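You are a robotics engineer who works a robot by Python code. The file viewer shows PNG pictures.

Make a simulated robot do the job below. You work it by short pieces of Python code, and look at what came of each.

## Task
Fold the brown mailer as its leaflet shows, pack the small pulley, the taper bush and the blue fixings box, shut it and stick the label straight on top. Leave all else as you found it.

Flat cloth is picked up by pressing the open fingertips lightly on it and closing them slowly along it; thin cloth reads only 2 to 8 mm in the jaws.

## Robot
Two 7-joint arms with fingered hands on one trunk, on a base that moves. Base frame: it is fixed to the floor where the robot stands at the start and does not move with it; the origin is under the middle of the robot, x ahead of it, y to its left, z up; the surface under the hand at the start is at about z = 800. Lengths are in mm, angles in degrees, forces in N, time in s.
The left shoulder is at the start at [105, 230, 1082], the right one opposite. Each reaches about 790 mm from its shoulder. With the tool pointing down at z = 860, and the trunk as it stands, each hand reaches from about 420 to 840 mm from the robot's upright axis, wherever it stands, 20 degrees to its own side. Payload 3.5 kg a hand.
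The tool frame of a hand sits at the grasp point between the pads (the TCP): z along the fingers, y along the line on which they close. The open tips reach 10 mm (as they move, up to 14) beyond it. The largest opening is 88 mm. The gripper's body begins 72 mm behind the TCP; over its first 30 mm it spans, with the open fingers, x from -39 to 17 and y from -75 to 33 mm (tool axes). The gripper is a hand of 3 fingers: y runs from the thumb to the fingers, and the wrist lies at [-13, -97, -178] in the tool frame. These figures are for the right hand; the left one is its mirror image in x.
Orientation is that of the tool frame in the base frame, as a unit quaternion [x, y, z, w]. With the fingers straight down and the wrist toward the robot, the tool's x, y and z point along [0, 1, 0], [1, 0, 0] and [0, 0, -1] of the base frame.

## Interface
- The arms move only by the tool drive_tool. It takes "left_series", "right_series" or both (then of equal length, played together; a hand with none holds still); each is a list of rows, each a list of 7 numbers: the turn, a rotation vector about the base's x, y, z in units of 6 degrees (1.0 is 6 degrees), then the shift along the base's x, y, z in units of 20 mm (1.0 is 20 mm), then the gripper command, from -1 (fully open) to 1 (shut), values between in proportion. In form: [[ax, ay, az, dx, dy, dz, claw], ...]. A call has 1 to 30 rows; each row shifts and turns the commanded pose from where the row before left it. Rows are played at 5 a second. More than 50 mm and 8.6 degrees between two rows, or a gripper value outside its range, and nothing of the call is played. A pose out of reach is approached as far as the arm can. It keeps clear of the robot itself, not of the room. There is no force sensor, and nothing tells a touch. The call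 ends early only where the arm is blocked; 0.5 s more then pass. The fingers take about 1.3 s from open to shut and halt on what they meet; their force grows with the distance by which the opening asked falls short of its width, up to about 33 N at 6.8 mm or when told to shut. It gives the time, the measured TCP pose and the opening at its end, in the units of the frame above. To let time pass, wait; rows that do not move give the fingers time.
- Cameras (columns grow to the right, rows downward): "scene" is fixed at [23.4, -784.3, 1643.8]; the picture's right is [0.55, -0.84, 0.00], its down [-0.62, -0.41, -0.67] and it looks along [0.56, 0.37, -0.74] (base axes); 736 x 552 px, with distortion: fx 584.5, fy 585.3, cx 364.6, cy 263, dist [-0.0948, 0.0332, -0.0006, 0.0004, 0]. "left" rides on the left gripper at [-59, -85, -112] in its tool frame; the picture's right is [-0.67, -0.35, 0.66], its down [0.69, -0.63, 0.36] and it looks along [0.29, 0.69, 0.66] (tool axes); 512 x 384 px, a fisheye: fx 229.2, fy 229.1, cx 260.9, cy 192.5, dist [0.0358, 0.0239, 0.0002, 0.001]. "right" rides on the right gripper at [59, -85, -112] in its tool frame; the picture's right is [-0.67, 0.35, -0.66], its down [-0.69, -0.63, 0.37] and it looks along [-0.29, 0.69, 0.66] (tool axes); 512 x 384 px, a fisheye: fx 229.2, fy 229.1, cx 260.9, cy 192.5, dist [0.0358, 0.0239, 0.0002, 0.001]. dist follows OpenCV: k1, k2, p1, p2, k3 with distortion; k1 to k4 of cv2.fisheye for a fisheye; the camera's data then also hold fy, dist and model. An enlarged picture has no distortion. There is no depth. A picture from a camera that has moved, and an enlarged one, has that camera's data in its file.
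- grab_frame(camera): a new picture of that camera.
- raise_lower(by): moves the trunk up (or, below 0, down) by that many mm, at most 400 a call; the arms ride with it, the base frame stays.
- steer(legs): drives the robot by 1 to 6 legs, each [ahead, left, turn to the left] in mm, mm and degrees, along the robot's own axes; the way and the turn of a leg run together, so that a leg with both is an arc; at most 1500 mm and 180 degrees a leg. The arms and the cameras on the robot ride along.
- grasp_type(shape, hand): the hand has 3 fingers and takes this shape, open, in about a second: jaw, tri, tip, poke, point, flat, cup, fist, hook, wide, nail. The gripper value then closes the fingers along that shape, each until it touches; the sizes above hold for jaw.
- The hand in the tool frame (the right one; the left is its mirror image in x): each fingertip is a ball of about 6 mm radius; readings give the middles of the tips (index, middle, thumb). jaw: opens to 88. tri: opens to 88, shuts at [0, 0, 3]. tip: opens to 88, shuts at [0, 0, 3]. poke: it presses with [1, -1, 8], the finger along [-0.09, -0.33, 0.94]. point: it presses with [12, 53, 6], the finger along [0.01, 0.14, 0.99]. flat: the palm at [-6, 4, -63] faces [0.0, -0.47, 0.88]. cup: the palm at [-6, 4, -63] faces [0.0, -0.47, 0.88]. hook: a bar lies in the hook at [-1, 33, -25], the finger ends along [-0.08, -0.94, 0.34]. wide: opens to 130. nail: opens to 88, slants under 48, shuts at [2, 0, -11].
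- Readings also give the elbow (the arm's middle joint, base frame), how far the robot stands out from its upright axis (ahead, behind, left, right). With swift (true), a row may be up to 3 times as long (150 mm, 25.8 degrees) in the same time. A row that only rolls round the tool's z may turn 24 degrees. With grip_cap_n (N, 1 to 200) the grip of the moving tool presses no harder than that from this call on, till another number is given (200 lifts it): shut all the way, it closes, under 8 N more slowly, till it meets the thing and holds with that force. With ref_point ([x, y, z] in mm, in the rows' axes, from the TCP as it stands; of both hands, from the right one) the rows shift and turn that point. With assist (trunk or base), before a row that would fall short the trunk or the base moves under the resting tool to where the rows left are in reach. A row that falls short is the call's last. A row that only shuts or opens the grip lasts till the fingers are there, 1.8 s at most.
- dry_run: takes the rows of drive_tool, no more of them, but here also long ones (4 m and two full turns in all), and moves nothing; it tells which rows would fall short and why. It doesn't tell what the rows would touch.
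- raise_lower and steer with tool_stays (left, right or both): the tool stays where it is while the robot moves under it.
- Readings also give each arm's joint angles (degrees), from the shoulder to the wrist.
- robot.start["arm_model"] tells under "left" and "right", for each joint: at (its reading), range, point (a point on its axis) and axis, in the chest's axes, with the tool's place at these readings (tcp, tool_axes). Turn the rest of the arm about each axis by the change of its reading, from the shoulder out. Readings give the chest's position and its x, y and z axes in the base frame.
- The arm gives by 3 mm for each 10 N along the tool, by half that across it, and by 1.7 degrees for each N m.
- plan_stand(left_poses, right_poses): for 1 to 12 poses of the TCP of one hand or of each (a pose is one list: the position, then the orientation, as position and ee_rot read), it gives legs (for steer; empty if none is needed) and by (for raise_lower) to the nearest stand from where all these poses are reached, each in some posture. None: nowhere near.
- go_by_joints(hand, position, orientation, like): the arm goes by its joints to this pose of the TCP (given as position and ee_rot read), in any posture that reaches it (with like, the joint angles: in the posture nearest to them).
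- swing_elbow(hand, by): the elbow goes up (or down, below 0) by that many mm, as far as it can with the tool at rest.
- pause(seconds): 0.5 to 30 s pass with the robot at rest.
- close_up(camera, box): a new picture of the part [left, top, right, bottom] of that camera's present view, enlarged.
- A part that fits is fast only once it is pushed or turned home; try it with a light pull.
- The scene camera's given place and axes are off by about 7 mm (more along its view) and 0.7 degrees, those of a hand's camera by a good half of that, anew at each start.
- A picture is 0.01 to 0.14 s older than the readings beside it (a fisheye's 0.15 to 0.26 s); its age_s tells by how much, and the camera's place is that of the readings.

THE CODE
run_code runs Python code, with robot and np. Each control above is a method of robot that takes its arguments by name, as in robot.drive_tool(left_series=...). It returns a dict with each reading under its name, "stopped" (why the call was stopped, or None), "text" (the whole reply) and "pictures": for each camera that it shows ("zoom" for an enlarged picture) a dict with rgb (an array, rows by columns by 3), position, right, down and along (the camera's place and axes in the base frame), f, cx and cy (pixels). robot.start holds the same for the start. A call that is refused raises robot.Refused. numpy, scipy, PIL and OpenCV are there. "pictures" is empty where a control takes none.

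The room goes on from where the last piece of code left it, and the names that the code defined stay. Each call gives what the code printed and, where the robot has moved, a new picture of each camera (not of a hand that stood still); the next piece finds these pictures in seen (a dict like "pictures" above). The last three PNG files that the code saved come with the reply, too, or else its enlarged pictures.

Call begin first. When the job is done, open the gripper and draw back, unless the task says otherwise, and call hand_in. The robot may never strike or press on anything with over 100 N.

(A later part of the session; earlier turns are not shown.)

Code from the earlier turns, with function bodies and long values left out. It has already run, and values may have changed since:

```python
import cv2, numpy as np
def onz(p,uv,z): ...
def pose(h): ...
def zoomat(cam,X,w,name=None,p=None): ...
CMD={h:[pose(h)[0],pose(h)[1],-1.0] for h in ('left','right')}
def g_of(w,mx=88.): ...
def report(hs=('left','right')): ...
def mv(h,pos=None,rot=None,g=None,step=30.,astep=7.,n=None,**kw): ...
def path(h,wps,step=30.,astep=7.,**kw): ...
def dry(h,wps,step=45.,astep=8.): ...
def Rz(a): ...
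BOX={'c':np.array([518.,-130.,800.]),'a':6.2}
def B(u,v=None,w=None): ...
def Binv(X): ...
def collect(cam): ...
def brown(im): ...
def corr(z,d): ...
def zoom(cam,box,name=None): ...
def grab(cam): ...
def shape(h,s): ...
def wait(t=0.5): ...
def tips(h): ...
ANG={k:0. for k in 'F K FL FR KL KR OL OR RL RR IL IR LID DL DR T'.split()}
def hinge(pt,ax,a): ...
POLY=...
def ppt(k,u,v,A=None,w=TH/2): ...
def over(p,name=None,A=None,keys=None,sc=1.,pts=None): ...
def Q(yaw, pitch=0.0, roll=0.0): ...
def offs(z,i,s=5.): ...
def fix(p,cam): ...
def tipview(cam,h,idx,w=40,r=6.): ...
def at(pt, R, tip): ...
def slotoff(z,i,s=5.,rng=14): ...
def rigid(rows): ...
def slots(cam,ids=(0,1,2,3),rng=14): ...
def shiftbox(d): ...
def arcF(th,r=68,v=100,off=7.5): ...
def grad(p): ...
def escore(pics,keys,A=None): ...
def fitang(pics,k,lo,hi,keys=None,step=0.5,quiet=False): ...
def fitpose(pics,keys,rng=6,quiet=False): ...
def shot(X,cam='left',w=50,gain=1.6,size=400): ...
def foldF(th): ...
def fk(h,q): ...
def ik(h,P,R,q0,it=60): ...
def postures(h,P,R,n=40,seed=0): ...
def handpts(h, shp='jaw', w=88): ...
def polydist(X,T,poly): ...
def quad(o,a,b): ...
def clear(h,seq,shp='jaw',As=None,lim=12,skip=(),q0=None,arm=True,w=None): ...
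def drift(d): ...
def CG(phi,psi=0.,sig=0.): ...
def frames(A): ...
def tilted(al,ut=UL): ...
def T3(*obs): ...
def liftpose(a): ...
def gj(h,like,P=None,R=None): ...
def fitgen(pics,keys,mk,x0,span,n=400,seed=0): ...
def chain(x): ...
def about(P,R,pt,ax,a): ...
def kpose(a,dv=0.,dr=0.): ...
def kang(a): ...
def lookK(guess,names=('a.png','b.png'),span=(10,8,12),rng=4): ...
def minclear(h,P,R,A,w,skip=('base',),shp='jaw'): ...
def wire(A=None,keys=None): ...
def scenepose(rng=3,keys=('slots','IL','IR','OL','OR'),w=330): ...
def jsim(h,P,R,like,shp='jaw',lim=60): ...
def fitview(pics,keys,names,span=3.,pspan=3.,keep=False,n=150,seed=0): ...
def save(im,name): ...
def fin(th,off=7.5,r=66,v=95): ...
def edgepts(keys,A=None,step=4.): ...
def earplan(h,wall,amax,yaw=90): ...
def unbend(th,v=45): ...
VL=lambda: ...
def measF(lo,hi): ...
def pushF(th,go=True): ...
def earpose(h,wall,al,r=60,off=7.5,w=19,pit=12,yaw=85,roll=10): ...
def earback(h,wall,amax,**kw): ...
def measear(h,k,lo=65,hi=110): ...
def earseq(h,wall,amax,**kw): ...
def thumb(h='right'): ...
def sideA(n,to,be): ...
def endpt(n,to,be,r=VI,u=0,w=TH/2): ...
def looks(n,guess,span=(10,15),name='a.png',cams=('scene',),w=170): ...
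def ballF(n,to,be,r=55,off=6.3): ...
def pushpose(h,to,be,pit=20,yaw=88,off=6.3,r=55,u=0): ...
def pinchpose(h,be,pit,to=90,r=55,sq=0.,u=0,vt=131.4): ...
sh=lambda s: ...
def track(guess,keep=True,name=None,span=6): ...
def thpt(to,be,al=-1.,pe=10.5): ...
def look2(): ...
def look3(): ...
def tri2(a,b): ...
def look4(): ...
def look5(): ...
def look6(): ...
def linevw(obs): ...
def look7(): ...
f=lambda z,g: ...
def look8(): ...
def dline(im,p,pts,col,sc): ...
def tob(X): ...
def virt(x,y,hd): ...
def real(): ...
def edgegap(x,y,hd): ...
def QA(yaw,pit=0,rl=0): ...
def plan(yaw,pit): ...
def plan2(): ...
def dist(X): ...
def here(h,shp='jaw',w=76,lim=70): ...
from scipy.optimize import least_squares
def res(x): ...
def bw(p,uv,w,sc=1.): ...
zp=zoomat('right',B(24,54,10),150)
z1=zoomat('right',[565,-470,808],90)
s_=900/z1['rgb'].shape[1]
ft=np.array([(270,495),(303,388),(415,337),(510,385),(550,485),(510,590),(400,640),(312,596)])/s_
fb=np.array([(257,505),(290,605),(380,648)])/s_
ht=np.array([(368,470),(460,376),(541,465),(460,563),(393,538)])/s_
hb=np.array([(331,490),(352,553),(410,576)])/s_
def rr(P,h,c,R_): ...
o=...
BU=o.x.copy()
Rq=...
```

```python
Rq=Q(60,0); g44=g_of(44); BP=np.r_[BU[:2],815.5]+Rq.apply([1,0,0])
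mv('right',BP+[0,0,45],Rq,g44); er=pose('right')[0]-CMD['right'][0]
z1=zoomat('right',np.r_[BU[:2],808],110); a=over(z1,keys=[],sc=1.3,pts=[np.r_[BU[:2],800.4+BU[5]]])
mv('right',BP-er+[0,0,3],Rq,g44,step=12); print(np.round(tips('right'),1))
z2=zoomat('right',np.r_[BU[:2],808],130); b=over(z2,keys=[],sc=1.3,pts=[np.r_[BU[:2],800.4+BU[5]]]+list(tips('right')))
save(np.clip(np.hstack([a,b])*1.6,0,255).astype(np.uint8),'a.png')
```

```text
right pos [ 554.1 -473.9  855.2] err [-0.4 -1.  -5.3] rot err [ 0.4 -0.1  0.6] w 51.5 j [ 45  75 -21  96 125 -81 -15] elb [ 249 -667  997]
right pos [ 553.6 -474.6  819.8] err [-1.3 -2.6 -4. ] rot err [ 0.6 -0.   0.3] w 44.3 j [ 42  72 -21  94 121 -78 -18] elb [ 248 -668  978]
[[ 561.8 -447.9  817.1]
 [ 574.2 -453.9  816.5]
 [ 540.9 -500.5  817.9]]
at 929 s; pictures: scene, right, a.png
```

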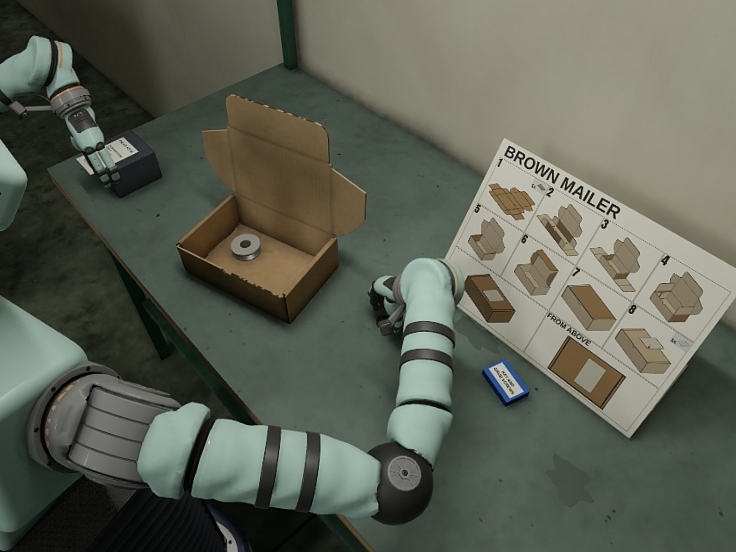

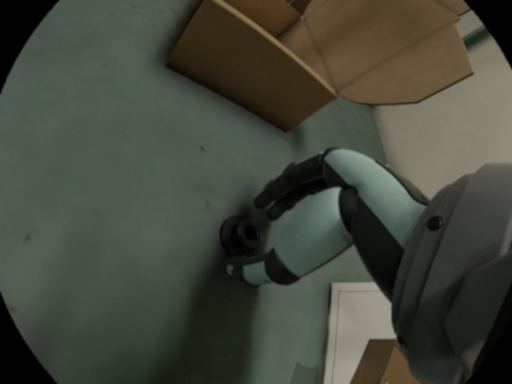

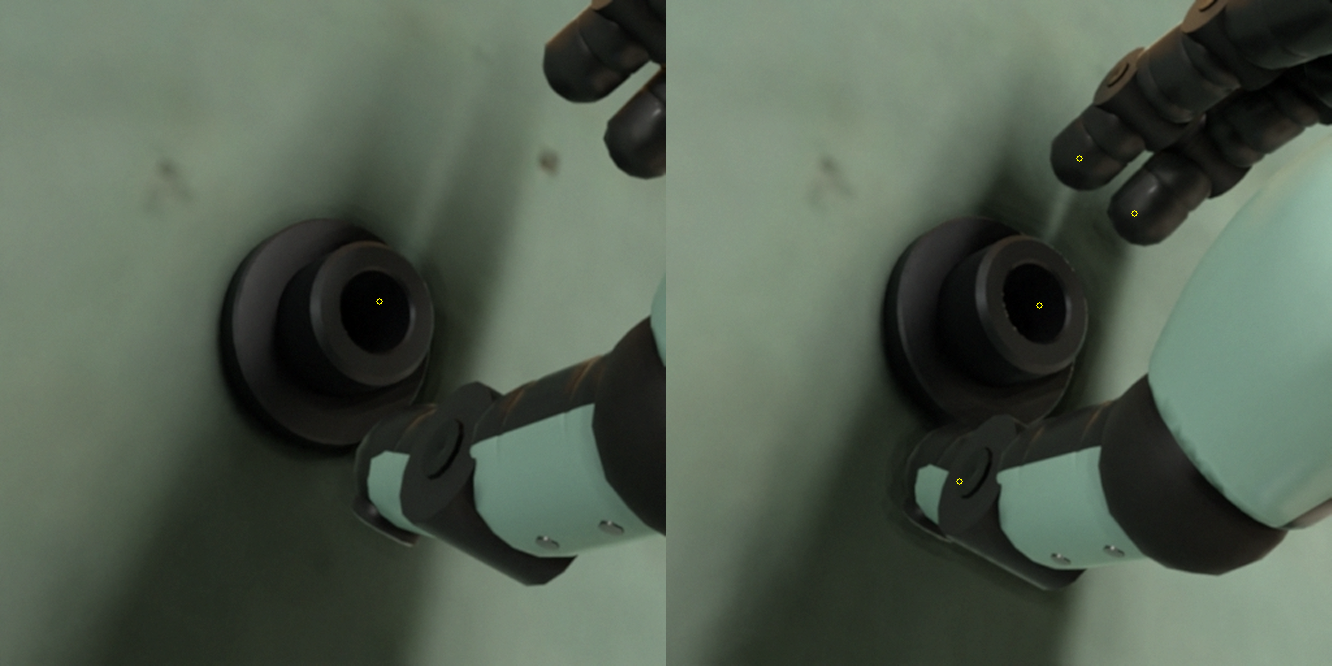

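```python
Pg=CMD['right'][0]+[0.5,1,-4.5]
mv('right',Pg,Rq,g_of(38),n=2,grip_cap_n=15); print(np.round(tips('right'),1))
mv('right',Pg,Rq,g_of(16),n=4); mv('right',Pg,Rq,1.,n=1); print(np.round(tips('right'),1)); zb=pose('right')[0][2]
mv('right',Pg+[0,0,30],Rq,1.,n=4)
z2=zoomat('right',pose('right')[0],120); save(np.clip(cv2.resize(z2['rgb'],(700,700))*1.8,0,255).astype(np.uint8),'a.png')
```

```text
right pos [ 554.7 -473.9  816.7] err [-0.7 -2.9 -2.6] rot err [0.5 0.  0.3] w 38.1 j [ 42  72 -22  94 121 -78 -19] elb [ 249 -665  975]
[[ 559.7 -448.3  813.8]
 [ 574.3 -456.1  813.2]
 [ 542.6 -496.2  814.9]]
right pos [ 554.7 -473.8  816.4] err [-0.7 -2.8 -2.9] rot err [0.5 0.  0.2] w 20.9 j [ 42  72 -22  94 121 -78 -19] elb [ 249 -665  975]
right pos [ 554.7 -473.8  816.5] err [-0.7 -2.8 -2.8] rot err [0.5 0.  0.2] w 20.4 j [ 42  72 -22  94 121 -78 -19] elb [ 249 -665  975]
[[ 557.1 -458.   814.6]
 [ 569.1 -465.2  813.6]
 [ 548.7 -484.3  815.4]]
right pos [ 554.1 -473.4  848. ] err [-1.3 -2.4 -1.3] rot err [0.4 0.  0.3] w 19.6 j [ 45  74 -21  95 124 -81 -15] elb [ 250 -667  994]
at 933 s; pictures: scene, right, a.png
```

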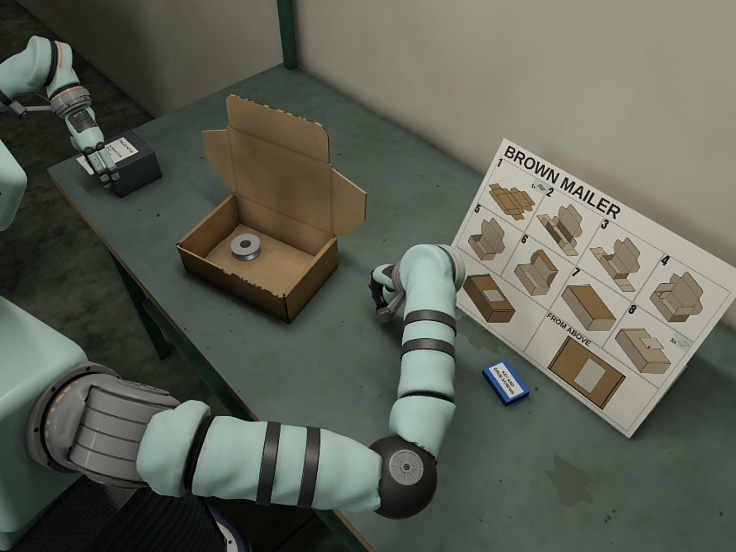

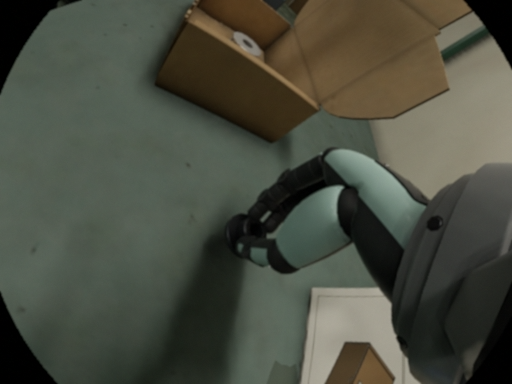

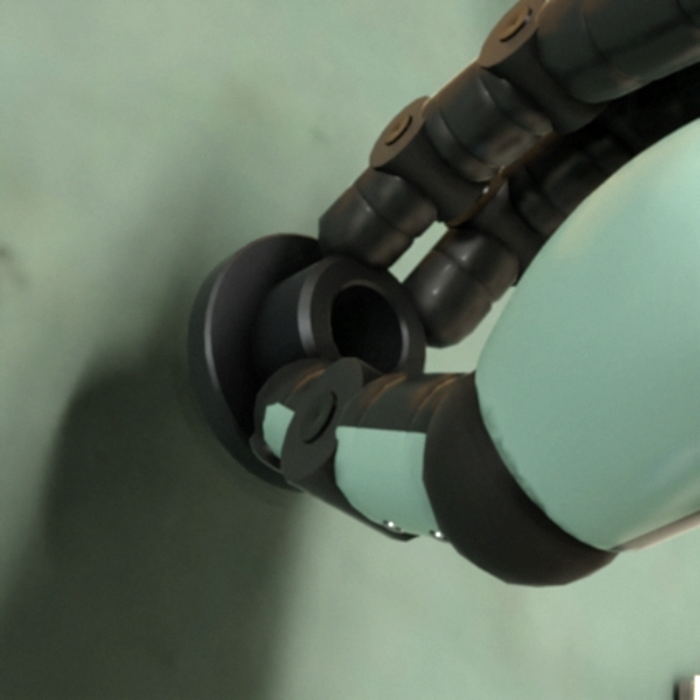

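```python
mv('right',Pg+[0,0,0],Rq,1.,n=4)
mv('right',Pg,Rq,g_of(27),n=2)
mv('right',Pg+[0,0,-3.5],Rq,g_of(27),n=2); print(np.round(tips('right'),1))
mv('right',Pg+[0,0,-3.5],Rq,g_of(16),n=2,grip_cap_n=12); mv('right',Pg+[0,0,-3.5],Rq,1.,n=1); print(np.round(tips('right'),1)); zb=pose('right')[0][2]
mv('right',Pg+[0,0,30],Rq,1.,n=4); wait(.6); report(['right'])
z2=zoomat('right',pose('right')[0],120); save(np.clip(cv2.resize(z2['rgb'],(700,700))*1.8,0,255).astype(np.uint8),'a.png')
```

```text
right pos [ 556.  -473.9  817. ] err [ 0.6 -2.9 -2.3] rot err [0.4 0.  0.3] w 19.5 j [ 42  72 -22  94 121 -78 -18] elb [ 249 -662  979]
right pos [ 555.6 -473.7  817.4] err [ 0.2 -2.7 -1.9] rot err [0.5 0.  0.2] w 26.2 j [ 42  72 -22  94 121 -78 -18] elb [ 249 -664  978]
right pos [ 553.9 -472.4  814.2] err [-1.5 -1.4 -1.6] rot err [0.5 0.  0.2] w 27.2 j [ 42  72 -22  94 120 -78 -19] elb [ 251 -666  975]
[[ 558.  -453.1  811.2]
 [ 571.3 -460.5  811.3]
 [ 544.4 -490.1  812.7]]
right pos [ 553.7 -472.5  814. ] err [-1.7 -1.5 -1.8] rot err [0.5 0.  0.2] w 19.6 j [ 42  72 -22  94 120 -78 -19] elb [ 251 -666  975]
right pos [ 553.9 -472.5  814.2] err [-1.5 -1.5 -1.6] rot err [0.5 0.  0.2] w 17.7 j [ 42  72 -22  94 120 -78 -19] elb [ 251 -666  975]
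[[ 555.6 -457.6  811.2]
 [ 568.6 -462.9  811.2]
 [ 549.1 -482.9  811.7]]
right pos [ 554.5 -473.1  848.2] err [-0.9 -2.1 -1.1] rot err [0.3 0.1 0.2] w 17.3 j [ 45  74 -21  96 124 -80 -15] elb [ 251 -670  992]
right pos [ 554.6 -473.2  848. ] err [-0.8 -2.2 -1.3] rot err [ 0.6 -0.   0.3] w 17.2 j [ 45  74 -21  96 124 -80 -15] elb [ 251 -670  992]
at 940 s; pictures: scene, a.png
```

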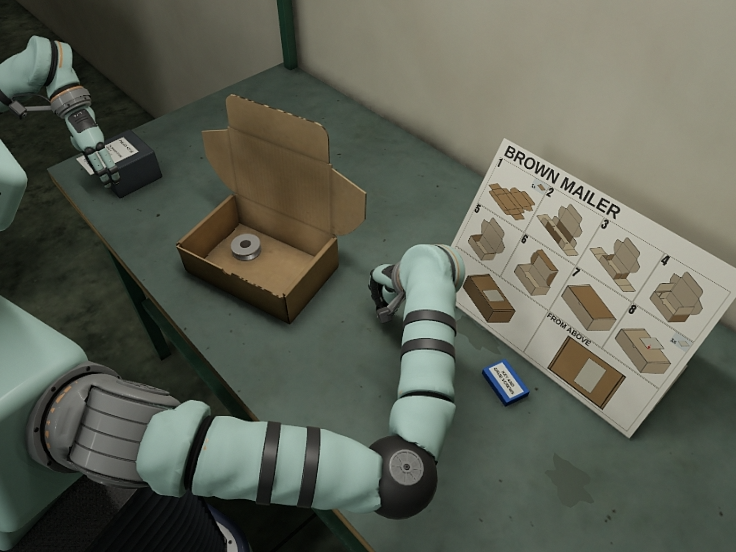

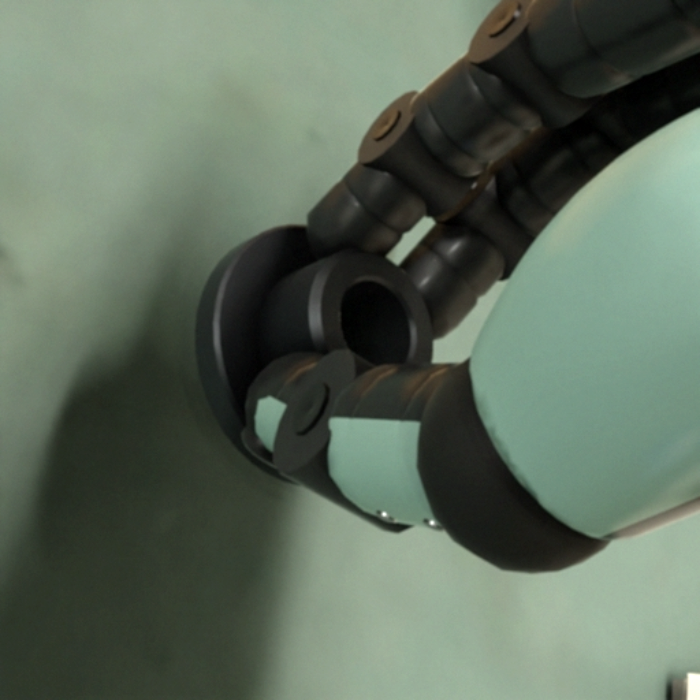

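```python
path('right',[(np.array([545,-440,930.]),Rq,1.),(B(-15,-100,135),Rq,1.),(B(-18,0,115),Rq,1.),(B(-18,0,50),Rq,1.),(B(-18,0,24),Rq,1.)],step=24); print(Binv(pose('right')[0]))
wt=zb-800.4+2.5; print(wt)
er=pose('right')[0]-CMD['right'][0]
mv('right',B(-18,0,wt-1.5)-[0,0,er[2]],Rq,1.,n=3); print(Binv(pose('right')[0]))
save(shot(B(-18,0,10),'right',130,1.8,700),'a.png')
```

```text
right pos [ 514.3 -205.8  825.3] err [-2.6 -0.8  0.9] rot err [-0.1  0.1  0.1] w 17.4 j [ 66  48 -46 111  89 -79  30] elb [ 357 -555  949]
[-20.59  -0.75  24.9 ]
16.300000000000068
right pos [ 516.6 -207.1  817.7] err [-0.3 -2.1  3.4] rot err [ 0.2 -0.1  0.1] w 17.5 j [ 65  48 -46 110  88 -78  29] elb [ 351 -552  941]
[-18.34  -2.14  17.3 ]
at 946 s; pictures: scene, right, a.png
```

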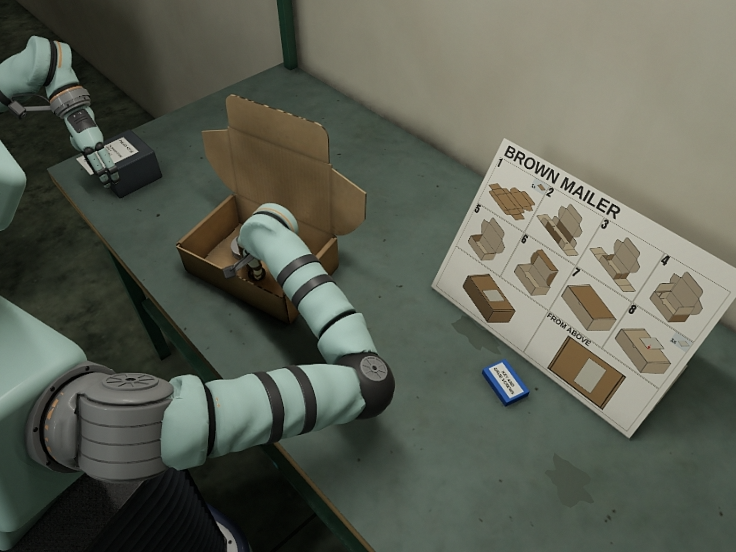

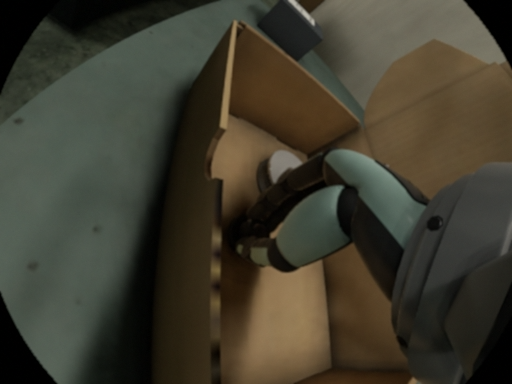

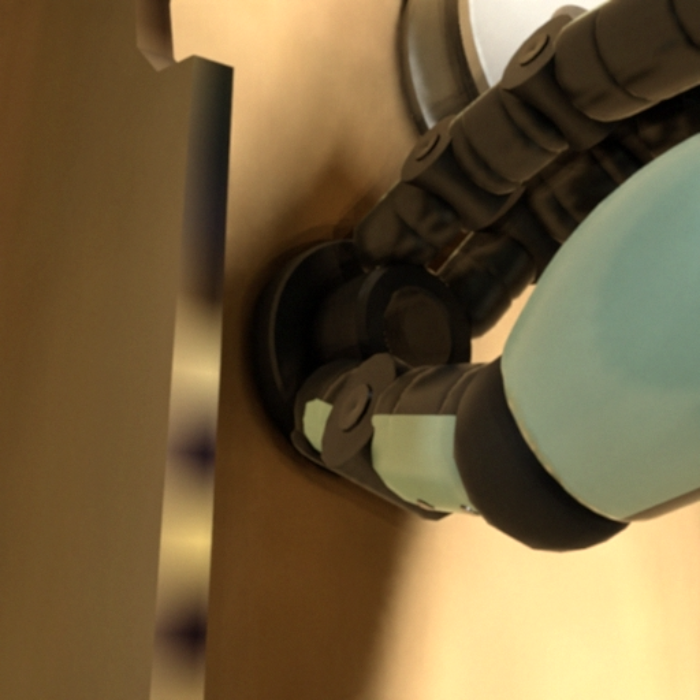

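```python
Pc=CMD['right'][0]+[0,0,1.5]
mv('right',Pc,Rq,g_of(30),n=3)
path('right',[(Pc+[0,0,40],Rq,g_of(30)),(B(-15,-10,130),Rq,g_of(30))],step=20)
zp=zoomat('right',B(0,20,10),150); save(zp['rgb'],'b.png')
seq=[(B(-10,-140,150),Q(50,2),g_of(60)),(np.array([520,-520,960.]),QA(20,2),g_of(70)),(np.array([530,-690,930.]),QA(0,2),g_of(70))]
clear('right',seq,lim=60,skip=('table',)); print(dry('right',seq))
path('right',seq,step=35)
z1=zoomat('right',[560,-700,810],130); save(np.clip(cv2.resize(z1['rgb'],(900,900))*1.5,0,255).astype(np.uint8),'a.png')
```

```text
right pos [ 516.5 -207.2  814.8] err [-0.4 -2.2 -1. ] rot err [ 0.1 -0.   0.2] w 30.1 j [ 65  48 -47 110  88 -78  29] elb [ 356 -554  938]
right pos [ 518.6 -218.2  928.9] err [-1.6 -3.4 -1.5] rot err [0.  0.1 0.1] w 30.6 j [ 78  54 -43 111 105 -87  36] elb [ 372 -558 1013]
right 3 rows; ik err 0.2 q [ 31 119 -35  95 128 -38   8] | middle/LID 46.6@0, middle/DR 46.6@0, middletip/LID 49.7@0, middletip/DR 49.7@0
every row is in reach
right fingertips at the last pose, as now bent (base frame): [[551.0, -687.0, 926.0], [551.0, -702.0, 926.0], [509.0, -692.0, 926.0]]
right pos [ 530.8 -692.2  928.5] err [ 0.8 -2.2 -1.5] rot err [ 0.1 -0.   0.2] w 69.1 j [ 32 119 -36  95 128 -37   9] elb [ 151 -673 1185]
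at 954 s; pictures: scene, right, b.png, a.png
```

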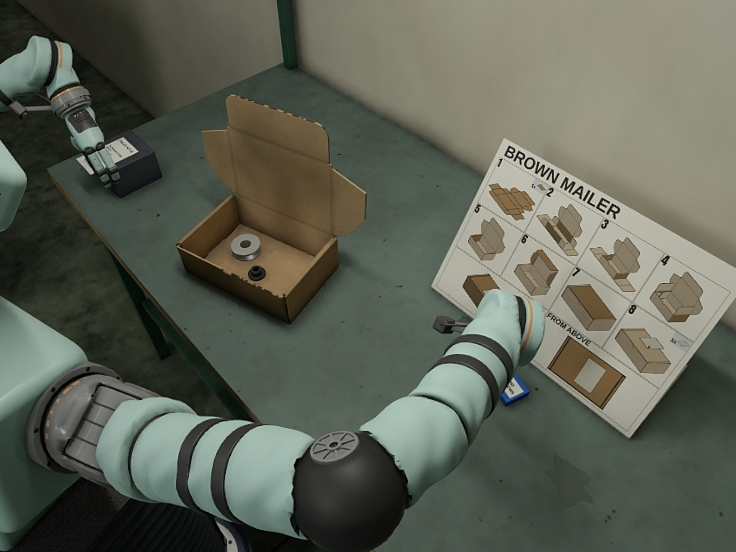

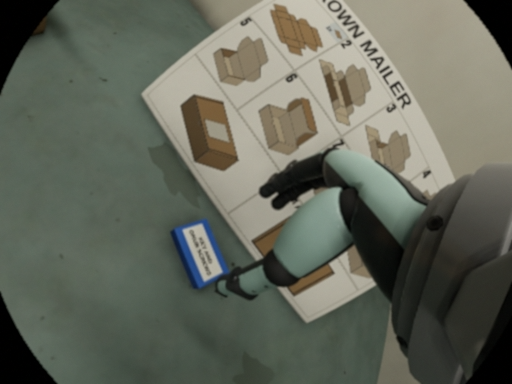

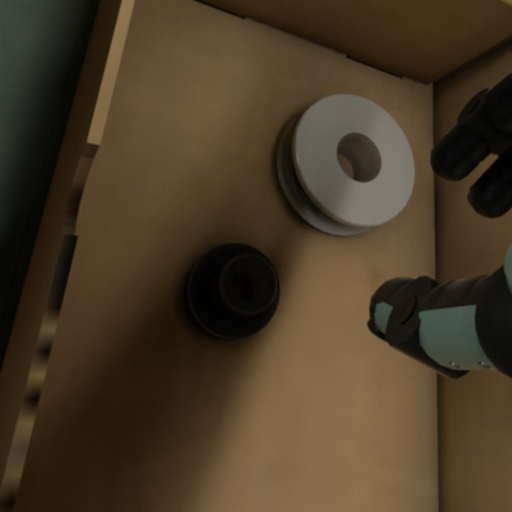

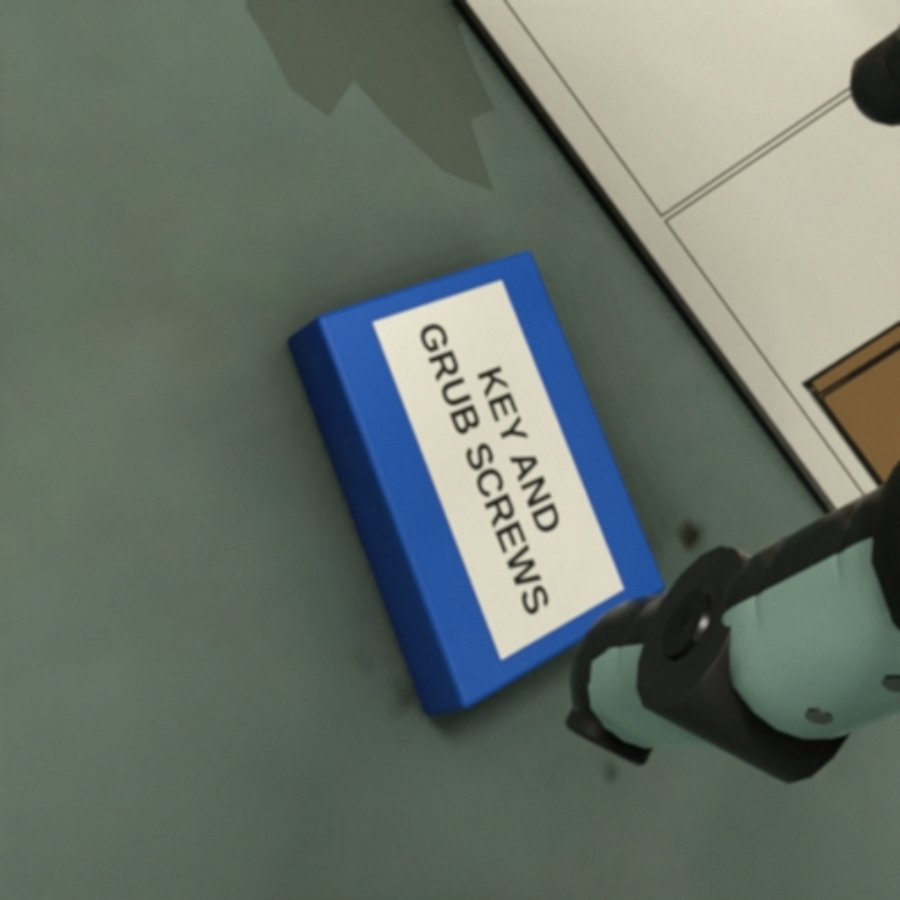

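```python
s_=900/z1['rgb'].shape[1]
tc=np.array([(320,317),(531,251),(664,587),(466,708)])/s_; bc=np.array([(288,341),(426,714)])/s_
def resb(x):
    c=x[:2]; a=np.radians(x[2]); e1=np.array([np.cos(a),np.sin(a)]); e2=np.array([-np.sin(a),np.cos(a)]); W,L,h=x[3:]
    M=np.array([c-e1*W/2+e2*L/2,c+e1*W/2+e2*L/2,c+e1*W/2-e2*L/2,c-e1*W/2-e2*L/2])
    return np.r_[(np.vstack([onz(z1,u,800.4+h) for u in tc])[:,:2]-M).ravel(),(np.vstack([onz(z1,u,800.4) for u in bc])[:,:2]-M[[0,3]]).ravel()]
o=least_squares(resb,[560,-700,-30,45,70,18]); BB=o.x.copy(); print(np.round(BB,1),np.round(o.fun,1))
l1=onz(z1,(458/s_,5/s_),800.4)[0]; l2=onz(z1,(828/s_,512/s_),800.4)[0]; dl=(l2-l1)/np.linalg.norm(l2-l1); print(l1,l2,'dist',np.cross(dl,np.r_[BB[:2],800.4]-l1)[2],np.degrees(np.arctan2(dl[1],dl[0])))
print('model edge at these y:',[675+(y+504)*(105/409) for y in (l1[1],l2[1])])
for yaw in (BB[2],BB[2]+90):
    Rq=QA(yaw,0); clear('right',[(np.r_[BB[:2],900],Rq,0),(np.r_[BB[:2],850],Rq,0),(np.r_[BB[:2],813],Rq,0)],lim=50,skip=('table',),w=60 if yaw==BB[2] else 88)
```

```text
[ 550.6 -704.2  -31.9   44.3   69.2   14.4] [ 0.   0.1  0.2 -0.  -0.   0.3 -0.2 -0.2 -0.1 -0.1  0.1  0.1]
[ 632.38 -645.07  800.4 ] [ 596.8  -781.07  800.4 ] dist -64.20029946985107 -104.66253978443083
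model edge at these y: [np.float64(638.7829931656786), np.float64(603.869056057942)]
right 3 rows; ik err 0.1 q [ 25  91 -21  94  76 -64  76] | indextip/leaflet 28.3@2, middle/leaflet 29.5@2, index/leaflet 29.6@2, middletip/leaflet 30.3@2
right 3 rows; ik err 0.1 q [ 51  81 -39  49 154 -92 -57] | middletip/leaflet 39.5@2, middle/leaflet 43.3@2
at 954 s; pictures: none, as the robot has not moved
```

```python
Rq=QA(BB[2],0); g60=g_of(60); BP=np.r_[BB[:2],812]+Rq.apply([1,0,0])
seq=[(BP+[-8,0,75],Rq,g60),(BP+[0,0,35],Rq,g60)]; print(dry('right',seq+[(BP,Rq,g60)]))
path('right',seq,step=25); er=pose('right')[0]-CMD['right'][0]
a_=np.radians(BB[2]); e1=np.array([np.cos(a_),np.sin(a_),0]); e2=np.array([-np.sin(a_),np.cos(a_),0]); cs=[np.r_[BB[:2],800.4+BB[5]]+i*e1*BB[3]/2+j*e2*BB[4]/2 for i in (-1,1) for j in (-1,1)]
z2=zoomat('right',np.r_[BB[:2],815],190); save(over(z2,keys=[],sc=1.7,pts=cs+list(tips('right'))),'a.png'); here('right',w=60,lim=50)
```

```text
every row is in reach
right fingertips at the last pose, as now bent (base frame): [[588.0, -722.0, 806.0], [580.0, -734.0, 807.0], [515.0, -683.0, 808.0]]
right pos [ 551.2 -704.4  844.1] err [ 0.1 -1.  -2.9] rot err [ 0.2 -0.  -0.1] w 60.7 j [ 27  98 -23  96  82 -62  76] elb [ 180 -702 1086]
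right 1 rows; ik err 0.3 q [ 28  97 -24  95  81 -64  76] | indextip/leaflet 41.4@0, middle/leaflet 43.3@0, index/leaflet 43.4@0, middletip/leaflet 44.1@0
at 956 s; pictures: scene, right, a.png
```

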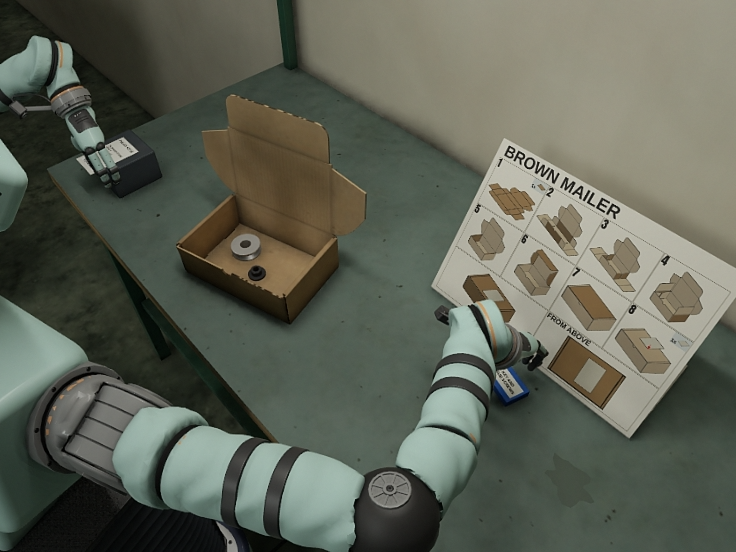

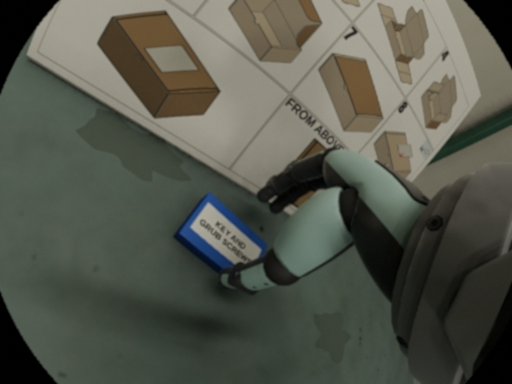

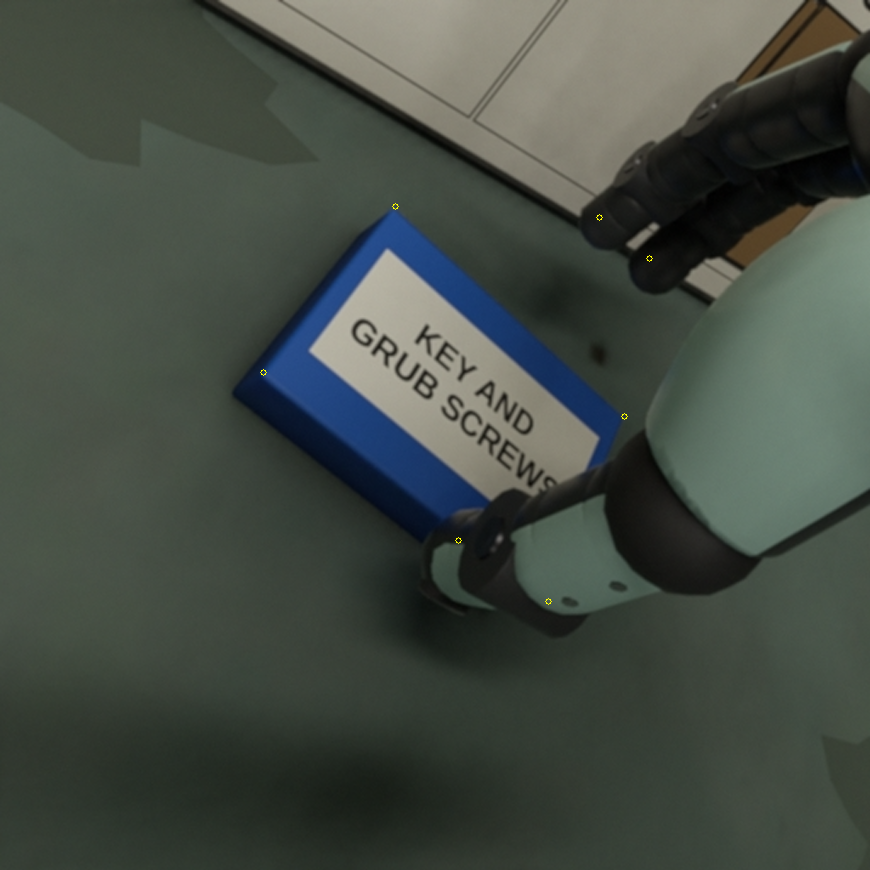

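```python
Pg=BP-er+[0,0,0.5]
mv('right',Pg,Rq,g60,step=10); print(np.round(tips('right'),1))
dz=pose('right')[0][2]-812
if dz>1.2: Pg=Pg-[0,0,dz]; mv('right',Pg,Rq,g60,n=1)
mv('right',Pg,Rq,g_of(38),n=3,grip_cap_n=14); mv('right',Pg,Rq,1.,n=1); print(np.round(tips('right'),1)); zb=pose('right')[0][2]
mv('right',Pg+[-3,0,35],Rq,1.,n=4)
z2=zoomat('right',pose('right')[0],170); save(np.clip(cv2.resize(z2['rgb'],(700,700))*1.5,0,255).astype(np.uint8),'a.png')
```

```text
right pos [ 550.8 -704.4  812.7] err [-0.2 -2.1 -2.7] rot err [ 0.2 -0.   0. ] w 60.7 j [ 26  95 -25  95  77 -61  77] elb [ 180 -703 1065]
[[ 583.1 -718.9  808.7]
 [ 576.7 -731.4  809.3]
 [ 520.1 -685.   810.1]]
right pos [ 550.9 -704.5  812.9] err [-0.1 -2.2 -2.5] rot err [ 0.1 -0.2  0. ] w 40.2 j [ 26  95 -25  95  77 -61  77] elb [ 180 -703 1065]
right pos [ 550.8 -704.6  812.9] err [-0.2 -2.3 -2.5] rot err [ 0.1 -0.2  0. ] w 39.5 j [ 26  95 -25  95  77 -61  77] elb [ 180 -703 1065]
[[ 576.4 -713.9  809.6]
 [ 568.9 -726.5  809.9]
 [ 530.8 -690.9  810.3]]
right pos [ 546.6 -704.2  846.3] err [-1.4 -1.9 -4.1] rot err [ 0.2 -0.   0. ] w 39.2 j [ 26 100 -23  96  82 -62  76] elb [ 174 -698 1092]
at 961 s; pictures: scene, right, a.png
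```

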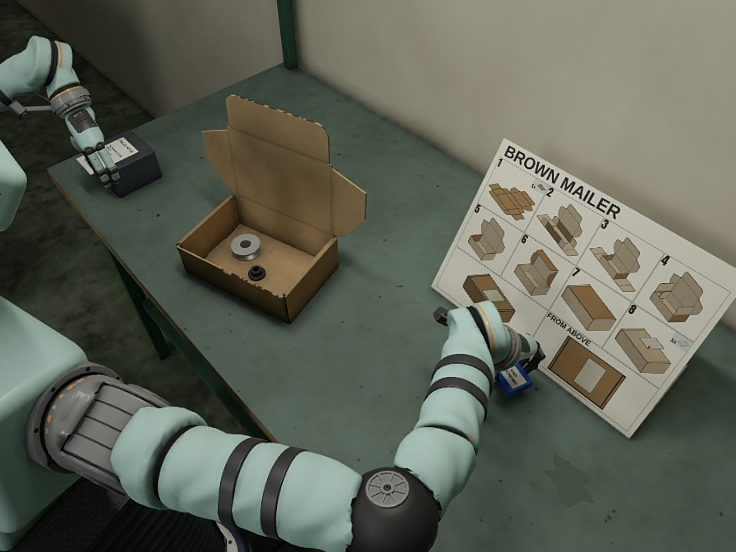

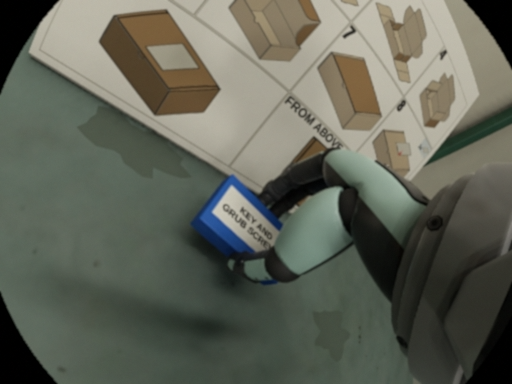

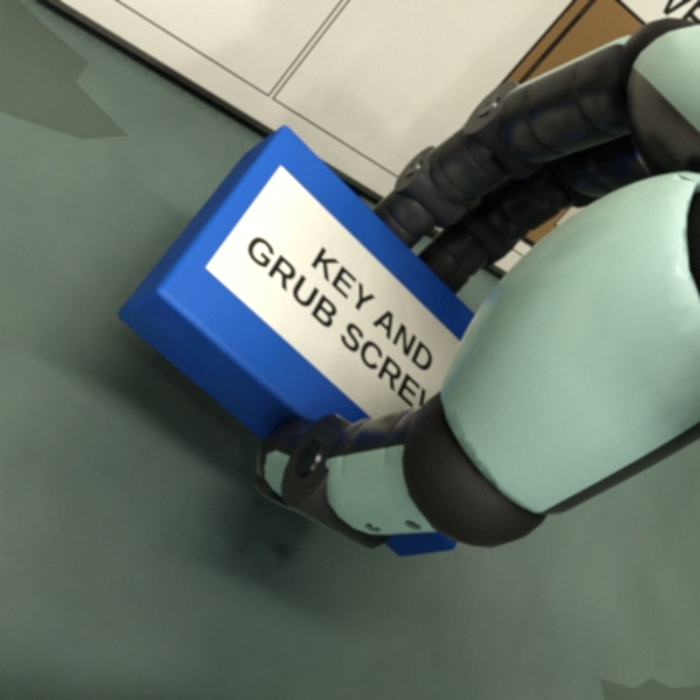

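```python
Rp=Q(85,0)
seq=[(np.array([525,-690,920.]),Rq,1.),(np.array([510,-560,950.]),QA(10,0),1.),(np.array([510,-420,950.]),QA(55,0),1.),(B(0,-100,135),Rp,1.),(B(18,-48,120),Rp,1.),(B(18,-48,55),Rp,1.),(B(18,-48,24),Rp,1.)]
clear('right',seq,lim=30,skip=('table','base'),w=56); d_=dry('right',seq); print(d_)
if d_.startswith('every'):
    path('right',seq,step=28); er=pose('right')[0]-CMD['right'][0]; wt=zb-800.4+2.5; print(wt,Binv(pose('right')[0]))
    mv('right',B(18,-48,wt-1)-[0,0,er[2]],Rp,1.,n=3); print(Binv(pose('right')[0]))
    save(shot(B(18,-48,10),'right',170,1.5,700),'a.png')
```

```text
right 7 rows; ik err 0.4 q [ 66  46 -39  91 115 -89 -12] | forearm/DR 14.3@6, wrist/DR 16.9@6, wrist/LID 18.0@6, wrist/T 20.6@4, forearm/LID 23.5@6, thumb/IR 24.3@6, thumb/RR 25.9@6, thumbtip/IR 26.0@6, forearm/T 26.6@5, thumbtip/RR 27.1@5, flange/LID 28.1@6, flange/DR 28.9@6, flange/T 29.8@4, thumb/KR 30.0@6
every row is in reach
right fingertips at the last pose, as now bent (base frame): [[550.0, -226.0, 820.0], [564.0, -227.0, 820.0], [552.0, -278.0, 821.0]]
right pos [ 554.3 -251.6  822.3] err [-0.3 -0.  -2.1] rot err [0.1 0.3 0.1] w 39.0 j [ 67  48 -41  92 116 -86 -13] elb [ 357 -552  954]
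15.0 [ 17.7  -47.99  21.9 ]
right pos [ 553.  -253.8  815.1] err [-1.6 -2.2 -1.4] rot err [0.2 0.3 0.3] w 38.8 j [ 66  48 -41  92 115 -86 -14] elb [ 358 -549  944]
[ 16.32 -50.14  14.7 ]
at 968 s; pictures: scene, right, a.png
```

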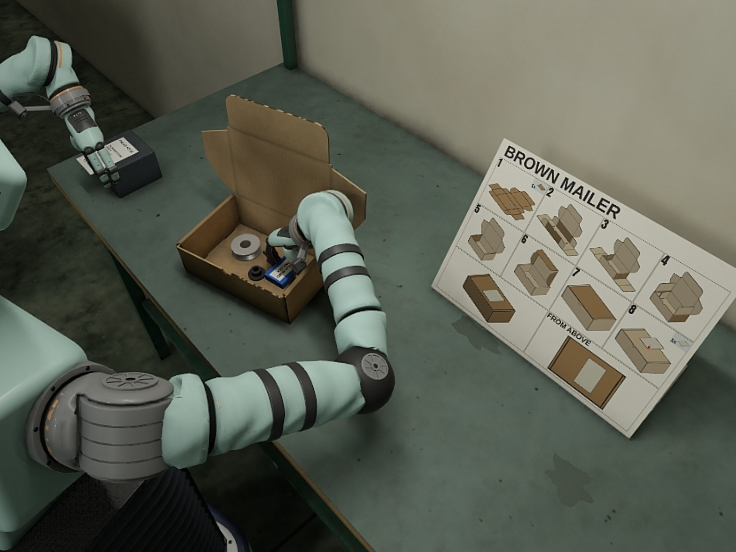

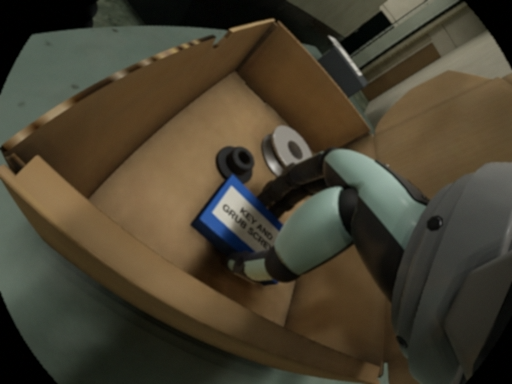

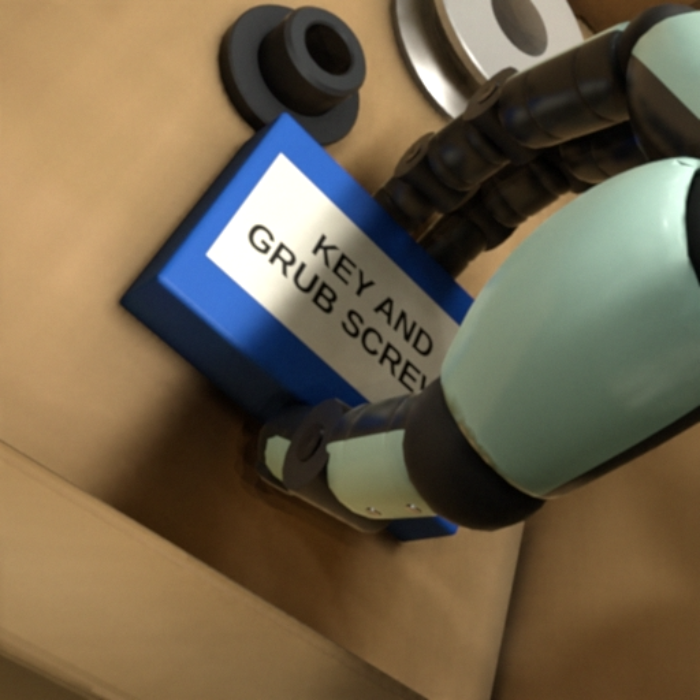

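```python
Pc=CMD['right'][0]+[0,0,-1]
mv('right',Pc,Rp,1.,n=1); mv('right',Pc,Rp,g_of(54),n=3)
path('right',[(Pc+[0,0,45],Rp,g_of(54)),(B(5,-45,125),Rp,g_of(54)),(B(-40,-130,170),Q(60,5),g_of(54))],step=22,grip_cap_n=200)
z1=zoomat('right',B(0,0,20),210); save(cv2.resize(z1['rgb'],(900,900)),'a.png')
path('right',[(B(-110,-200,200),Q(45,5),g_of(54))])
z2=zoom('scene',[430,190,736,440],'b.png')
```

```text
right pos [ 553.4 -253.8  814.8] err [-1.2 -2.2 -0.7] rot err [0.2 0.3 0.3] w 38.8 j [ 66  48 -41  92 115 -86 -14] elb [ 358 -549  944]
right pos [ 554.  -253.2  813.6] err [-0.6 -1.6 -1.9] rot err [0.1 0.3 0.3] w 53.2 j [ 66  48 -41  91 115 -86 -14] elb [ 357 -549  948]
right pos [ 498.1 -337.2  968.8] err [-1.6 -1.5 -1.6] rot err [0.1 0.  0.2] w 52.9 j [ 65  78 -28 118 122 -78  18] elb [ 285 -659 1047]
right pos [ 430.9 -409.   997.3] err [-1.4 -0.8 -3.1] rot err [ 0.  -0.   0.1] w 52.9 j [ 45 123 -21 132 139 -43   0] elb [ 126 -664 1213]
at 975 s; pictures: scene, right, a.png, b.png
```

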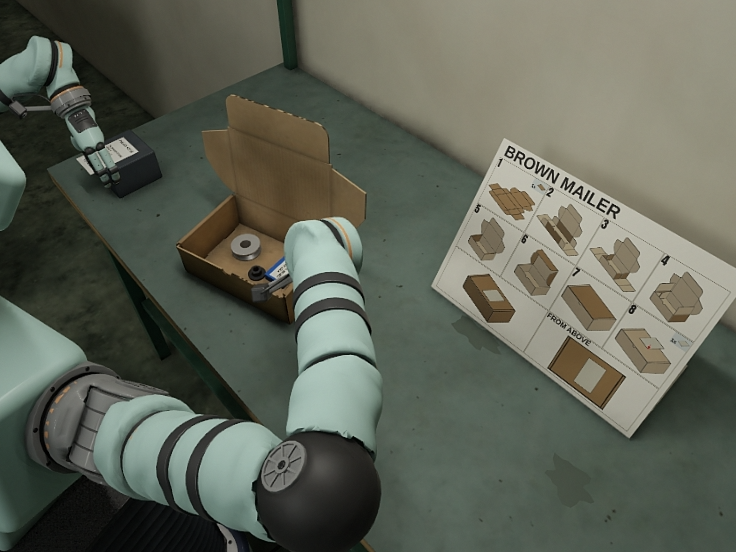

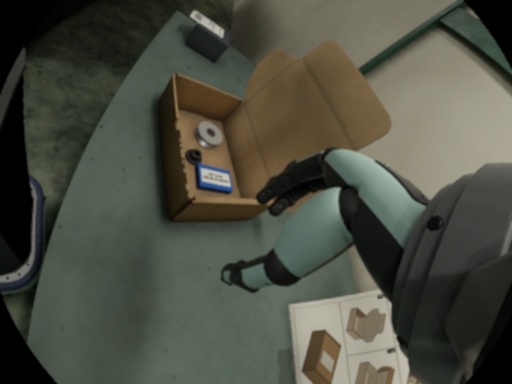

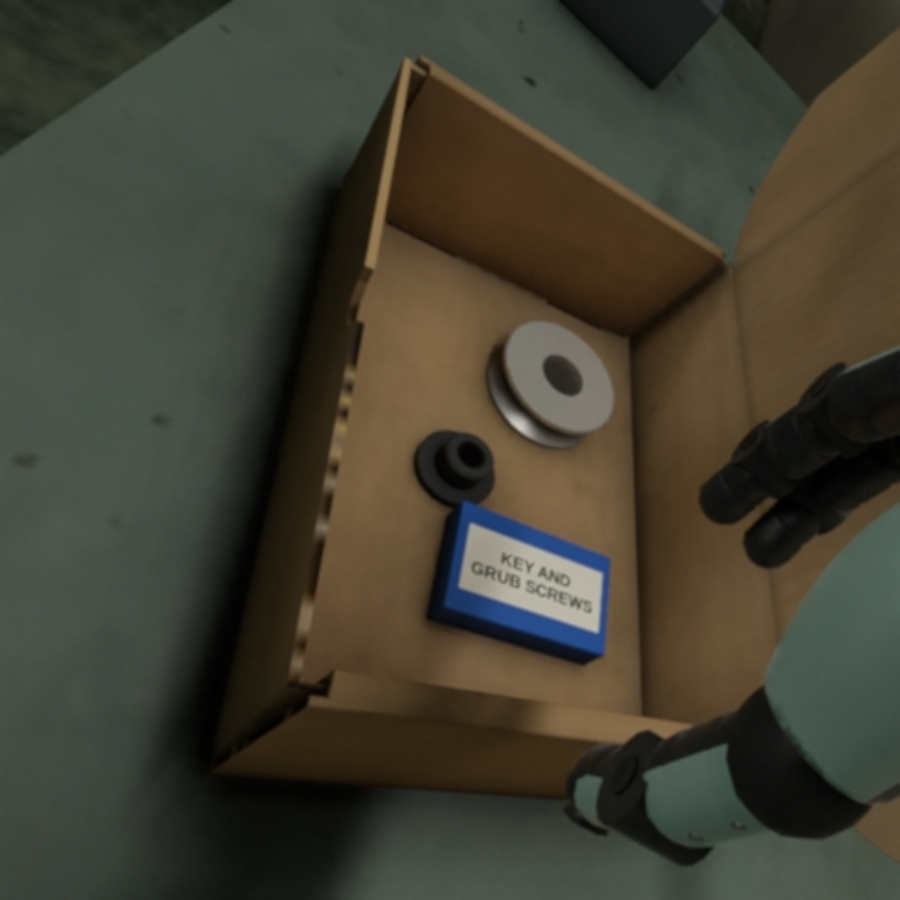

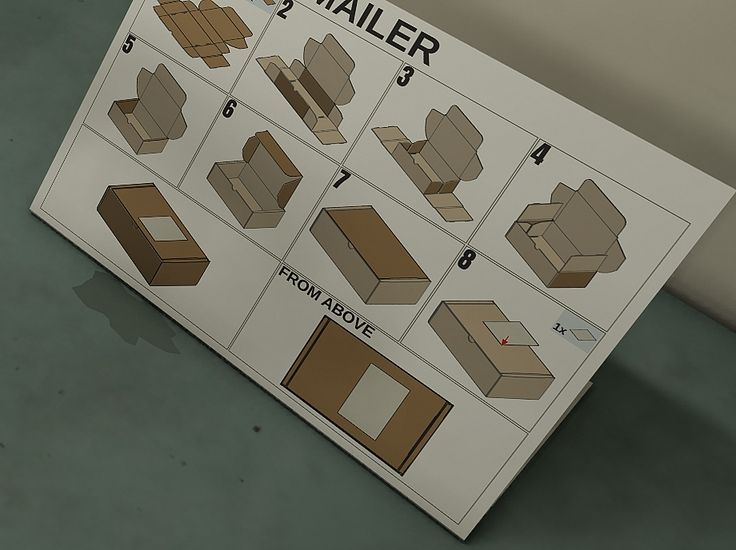

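```python
for k in ('LID','DL','DR','T','K'): print(k,[(round(float(a),1),round(float(b),1)) for a,b in POLY[k]])
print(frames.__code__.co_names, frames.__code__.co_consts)
pz=zoomat('scene',B(80,0,180),190); over(pz,'a.png',sc=1.4,keys=['LID','DL','DR','T','K'])
pr=zoomat('right',B(80,0,180),260); over(pr,'b.png',sc=2,keys=['LID','DL','DR','T','K'])
```

```text
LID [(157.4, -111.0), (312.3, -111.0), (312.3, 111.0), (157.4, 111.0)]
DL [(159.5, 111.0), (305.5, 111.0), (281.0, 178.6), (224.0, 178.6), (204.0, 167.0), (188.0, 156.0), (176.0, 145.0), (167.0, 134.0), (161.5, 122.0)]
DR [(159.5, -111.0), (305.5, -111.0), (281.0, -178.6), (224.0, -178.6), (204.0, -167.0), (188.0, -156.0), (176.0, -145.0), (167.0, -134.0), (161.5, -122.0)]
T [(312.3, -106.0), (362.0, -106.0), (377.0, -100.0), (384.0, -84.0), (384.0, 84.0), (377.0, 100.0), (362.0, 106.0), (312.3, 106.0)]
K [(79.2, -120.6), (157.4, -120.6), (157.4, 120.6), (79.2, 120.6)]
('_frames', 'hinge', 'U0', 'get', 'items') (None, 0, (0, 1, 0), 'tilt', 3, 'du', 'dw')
at 975 s; pictures: a.png, b.png
```

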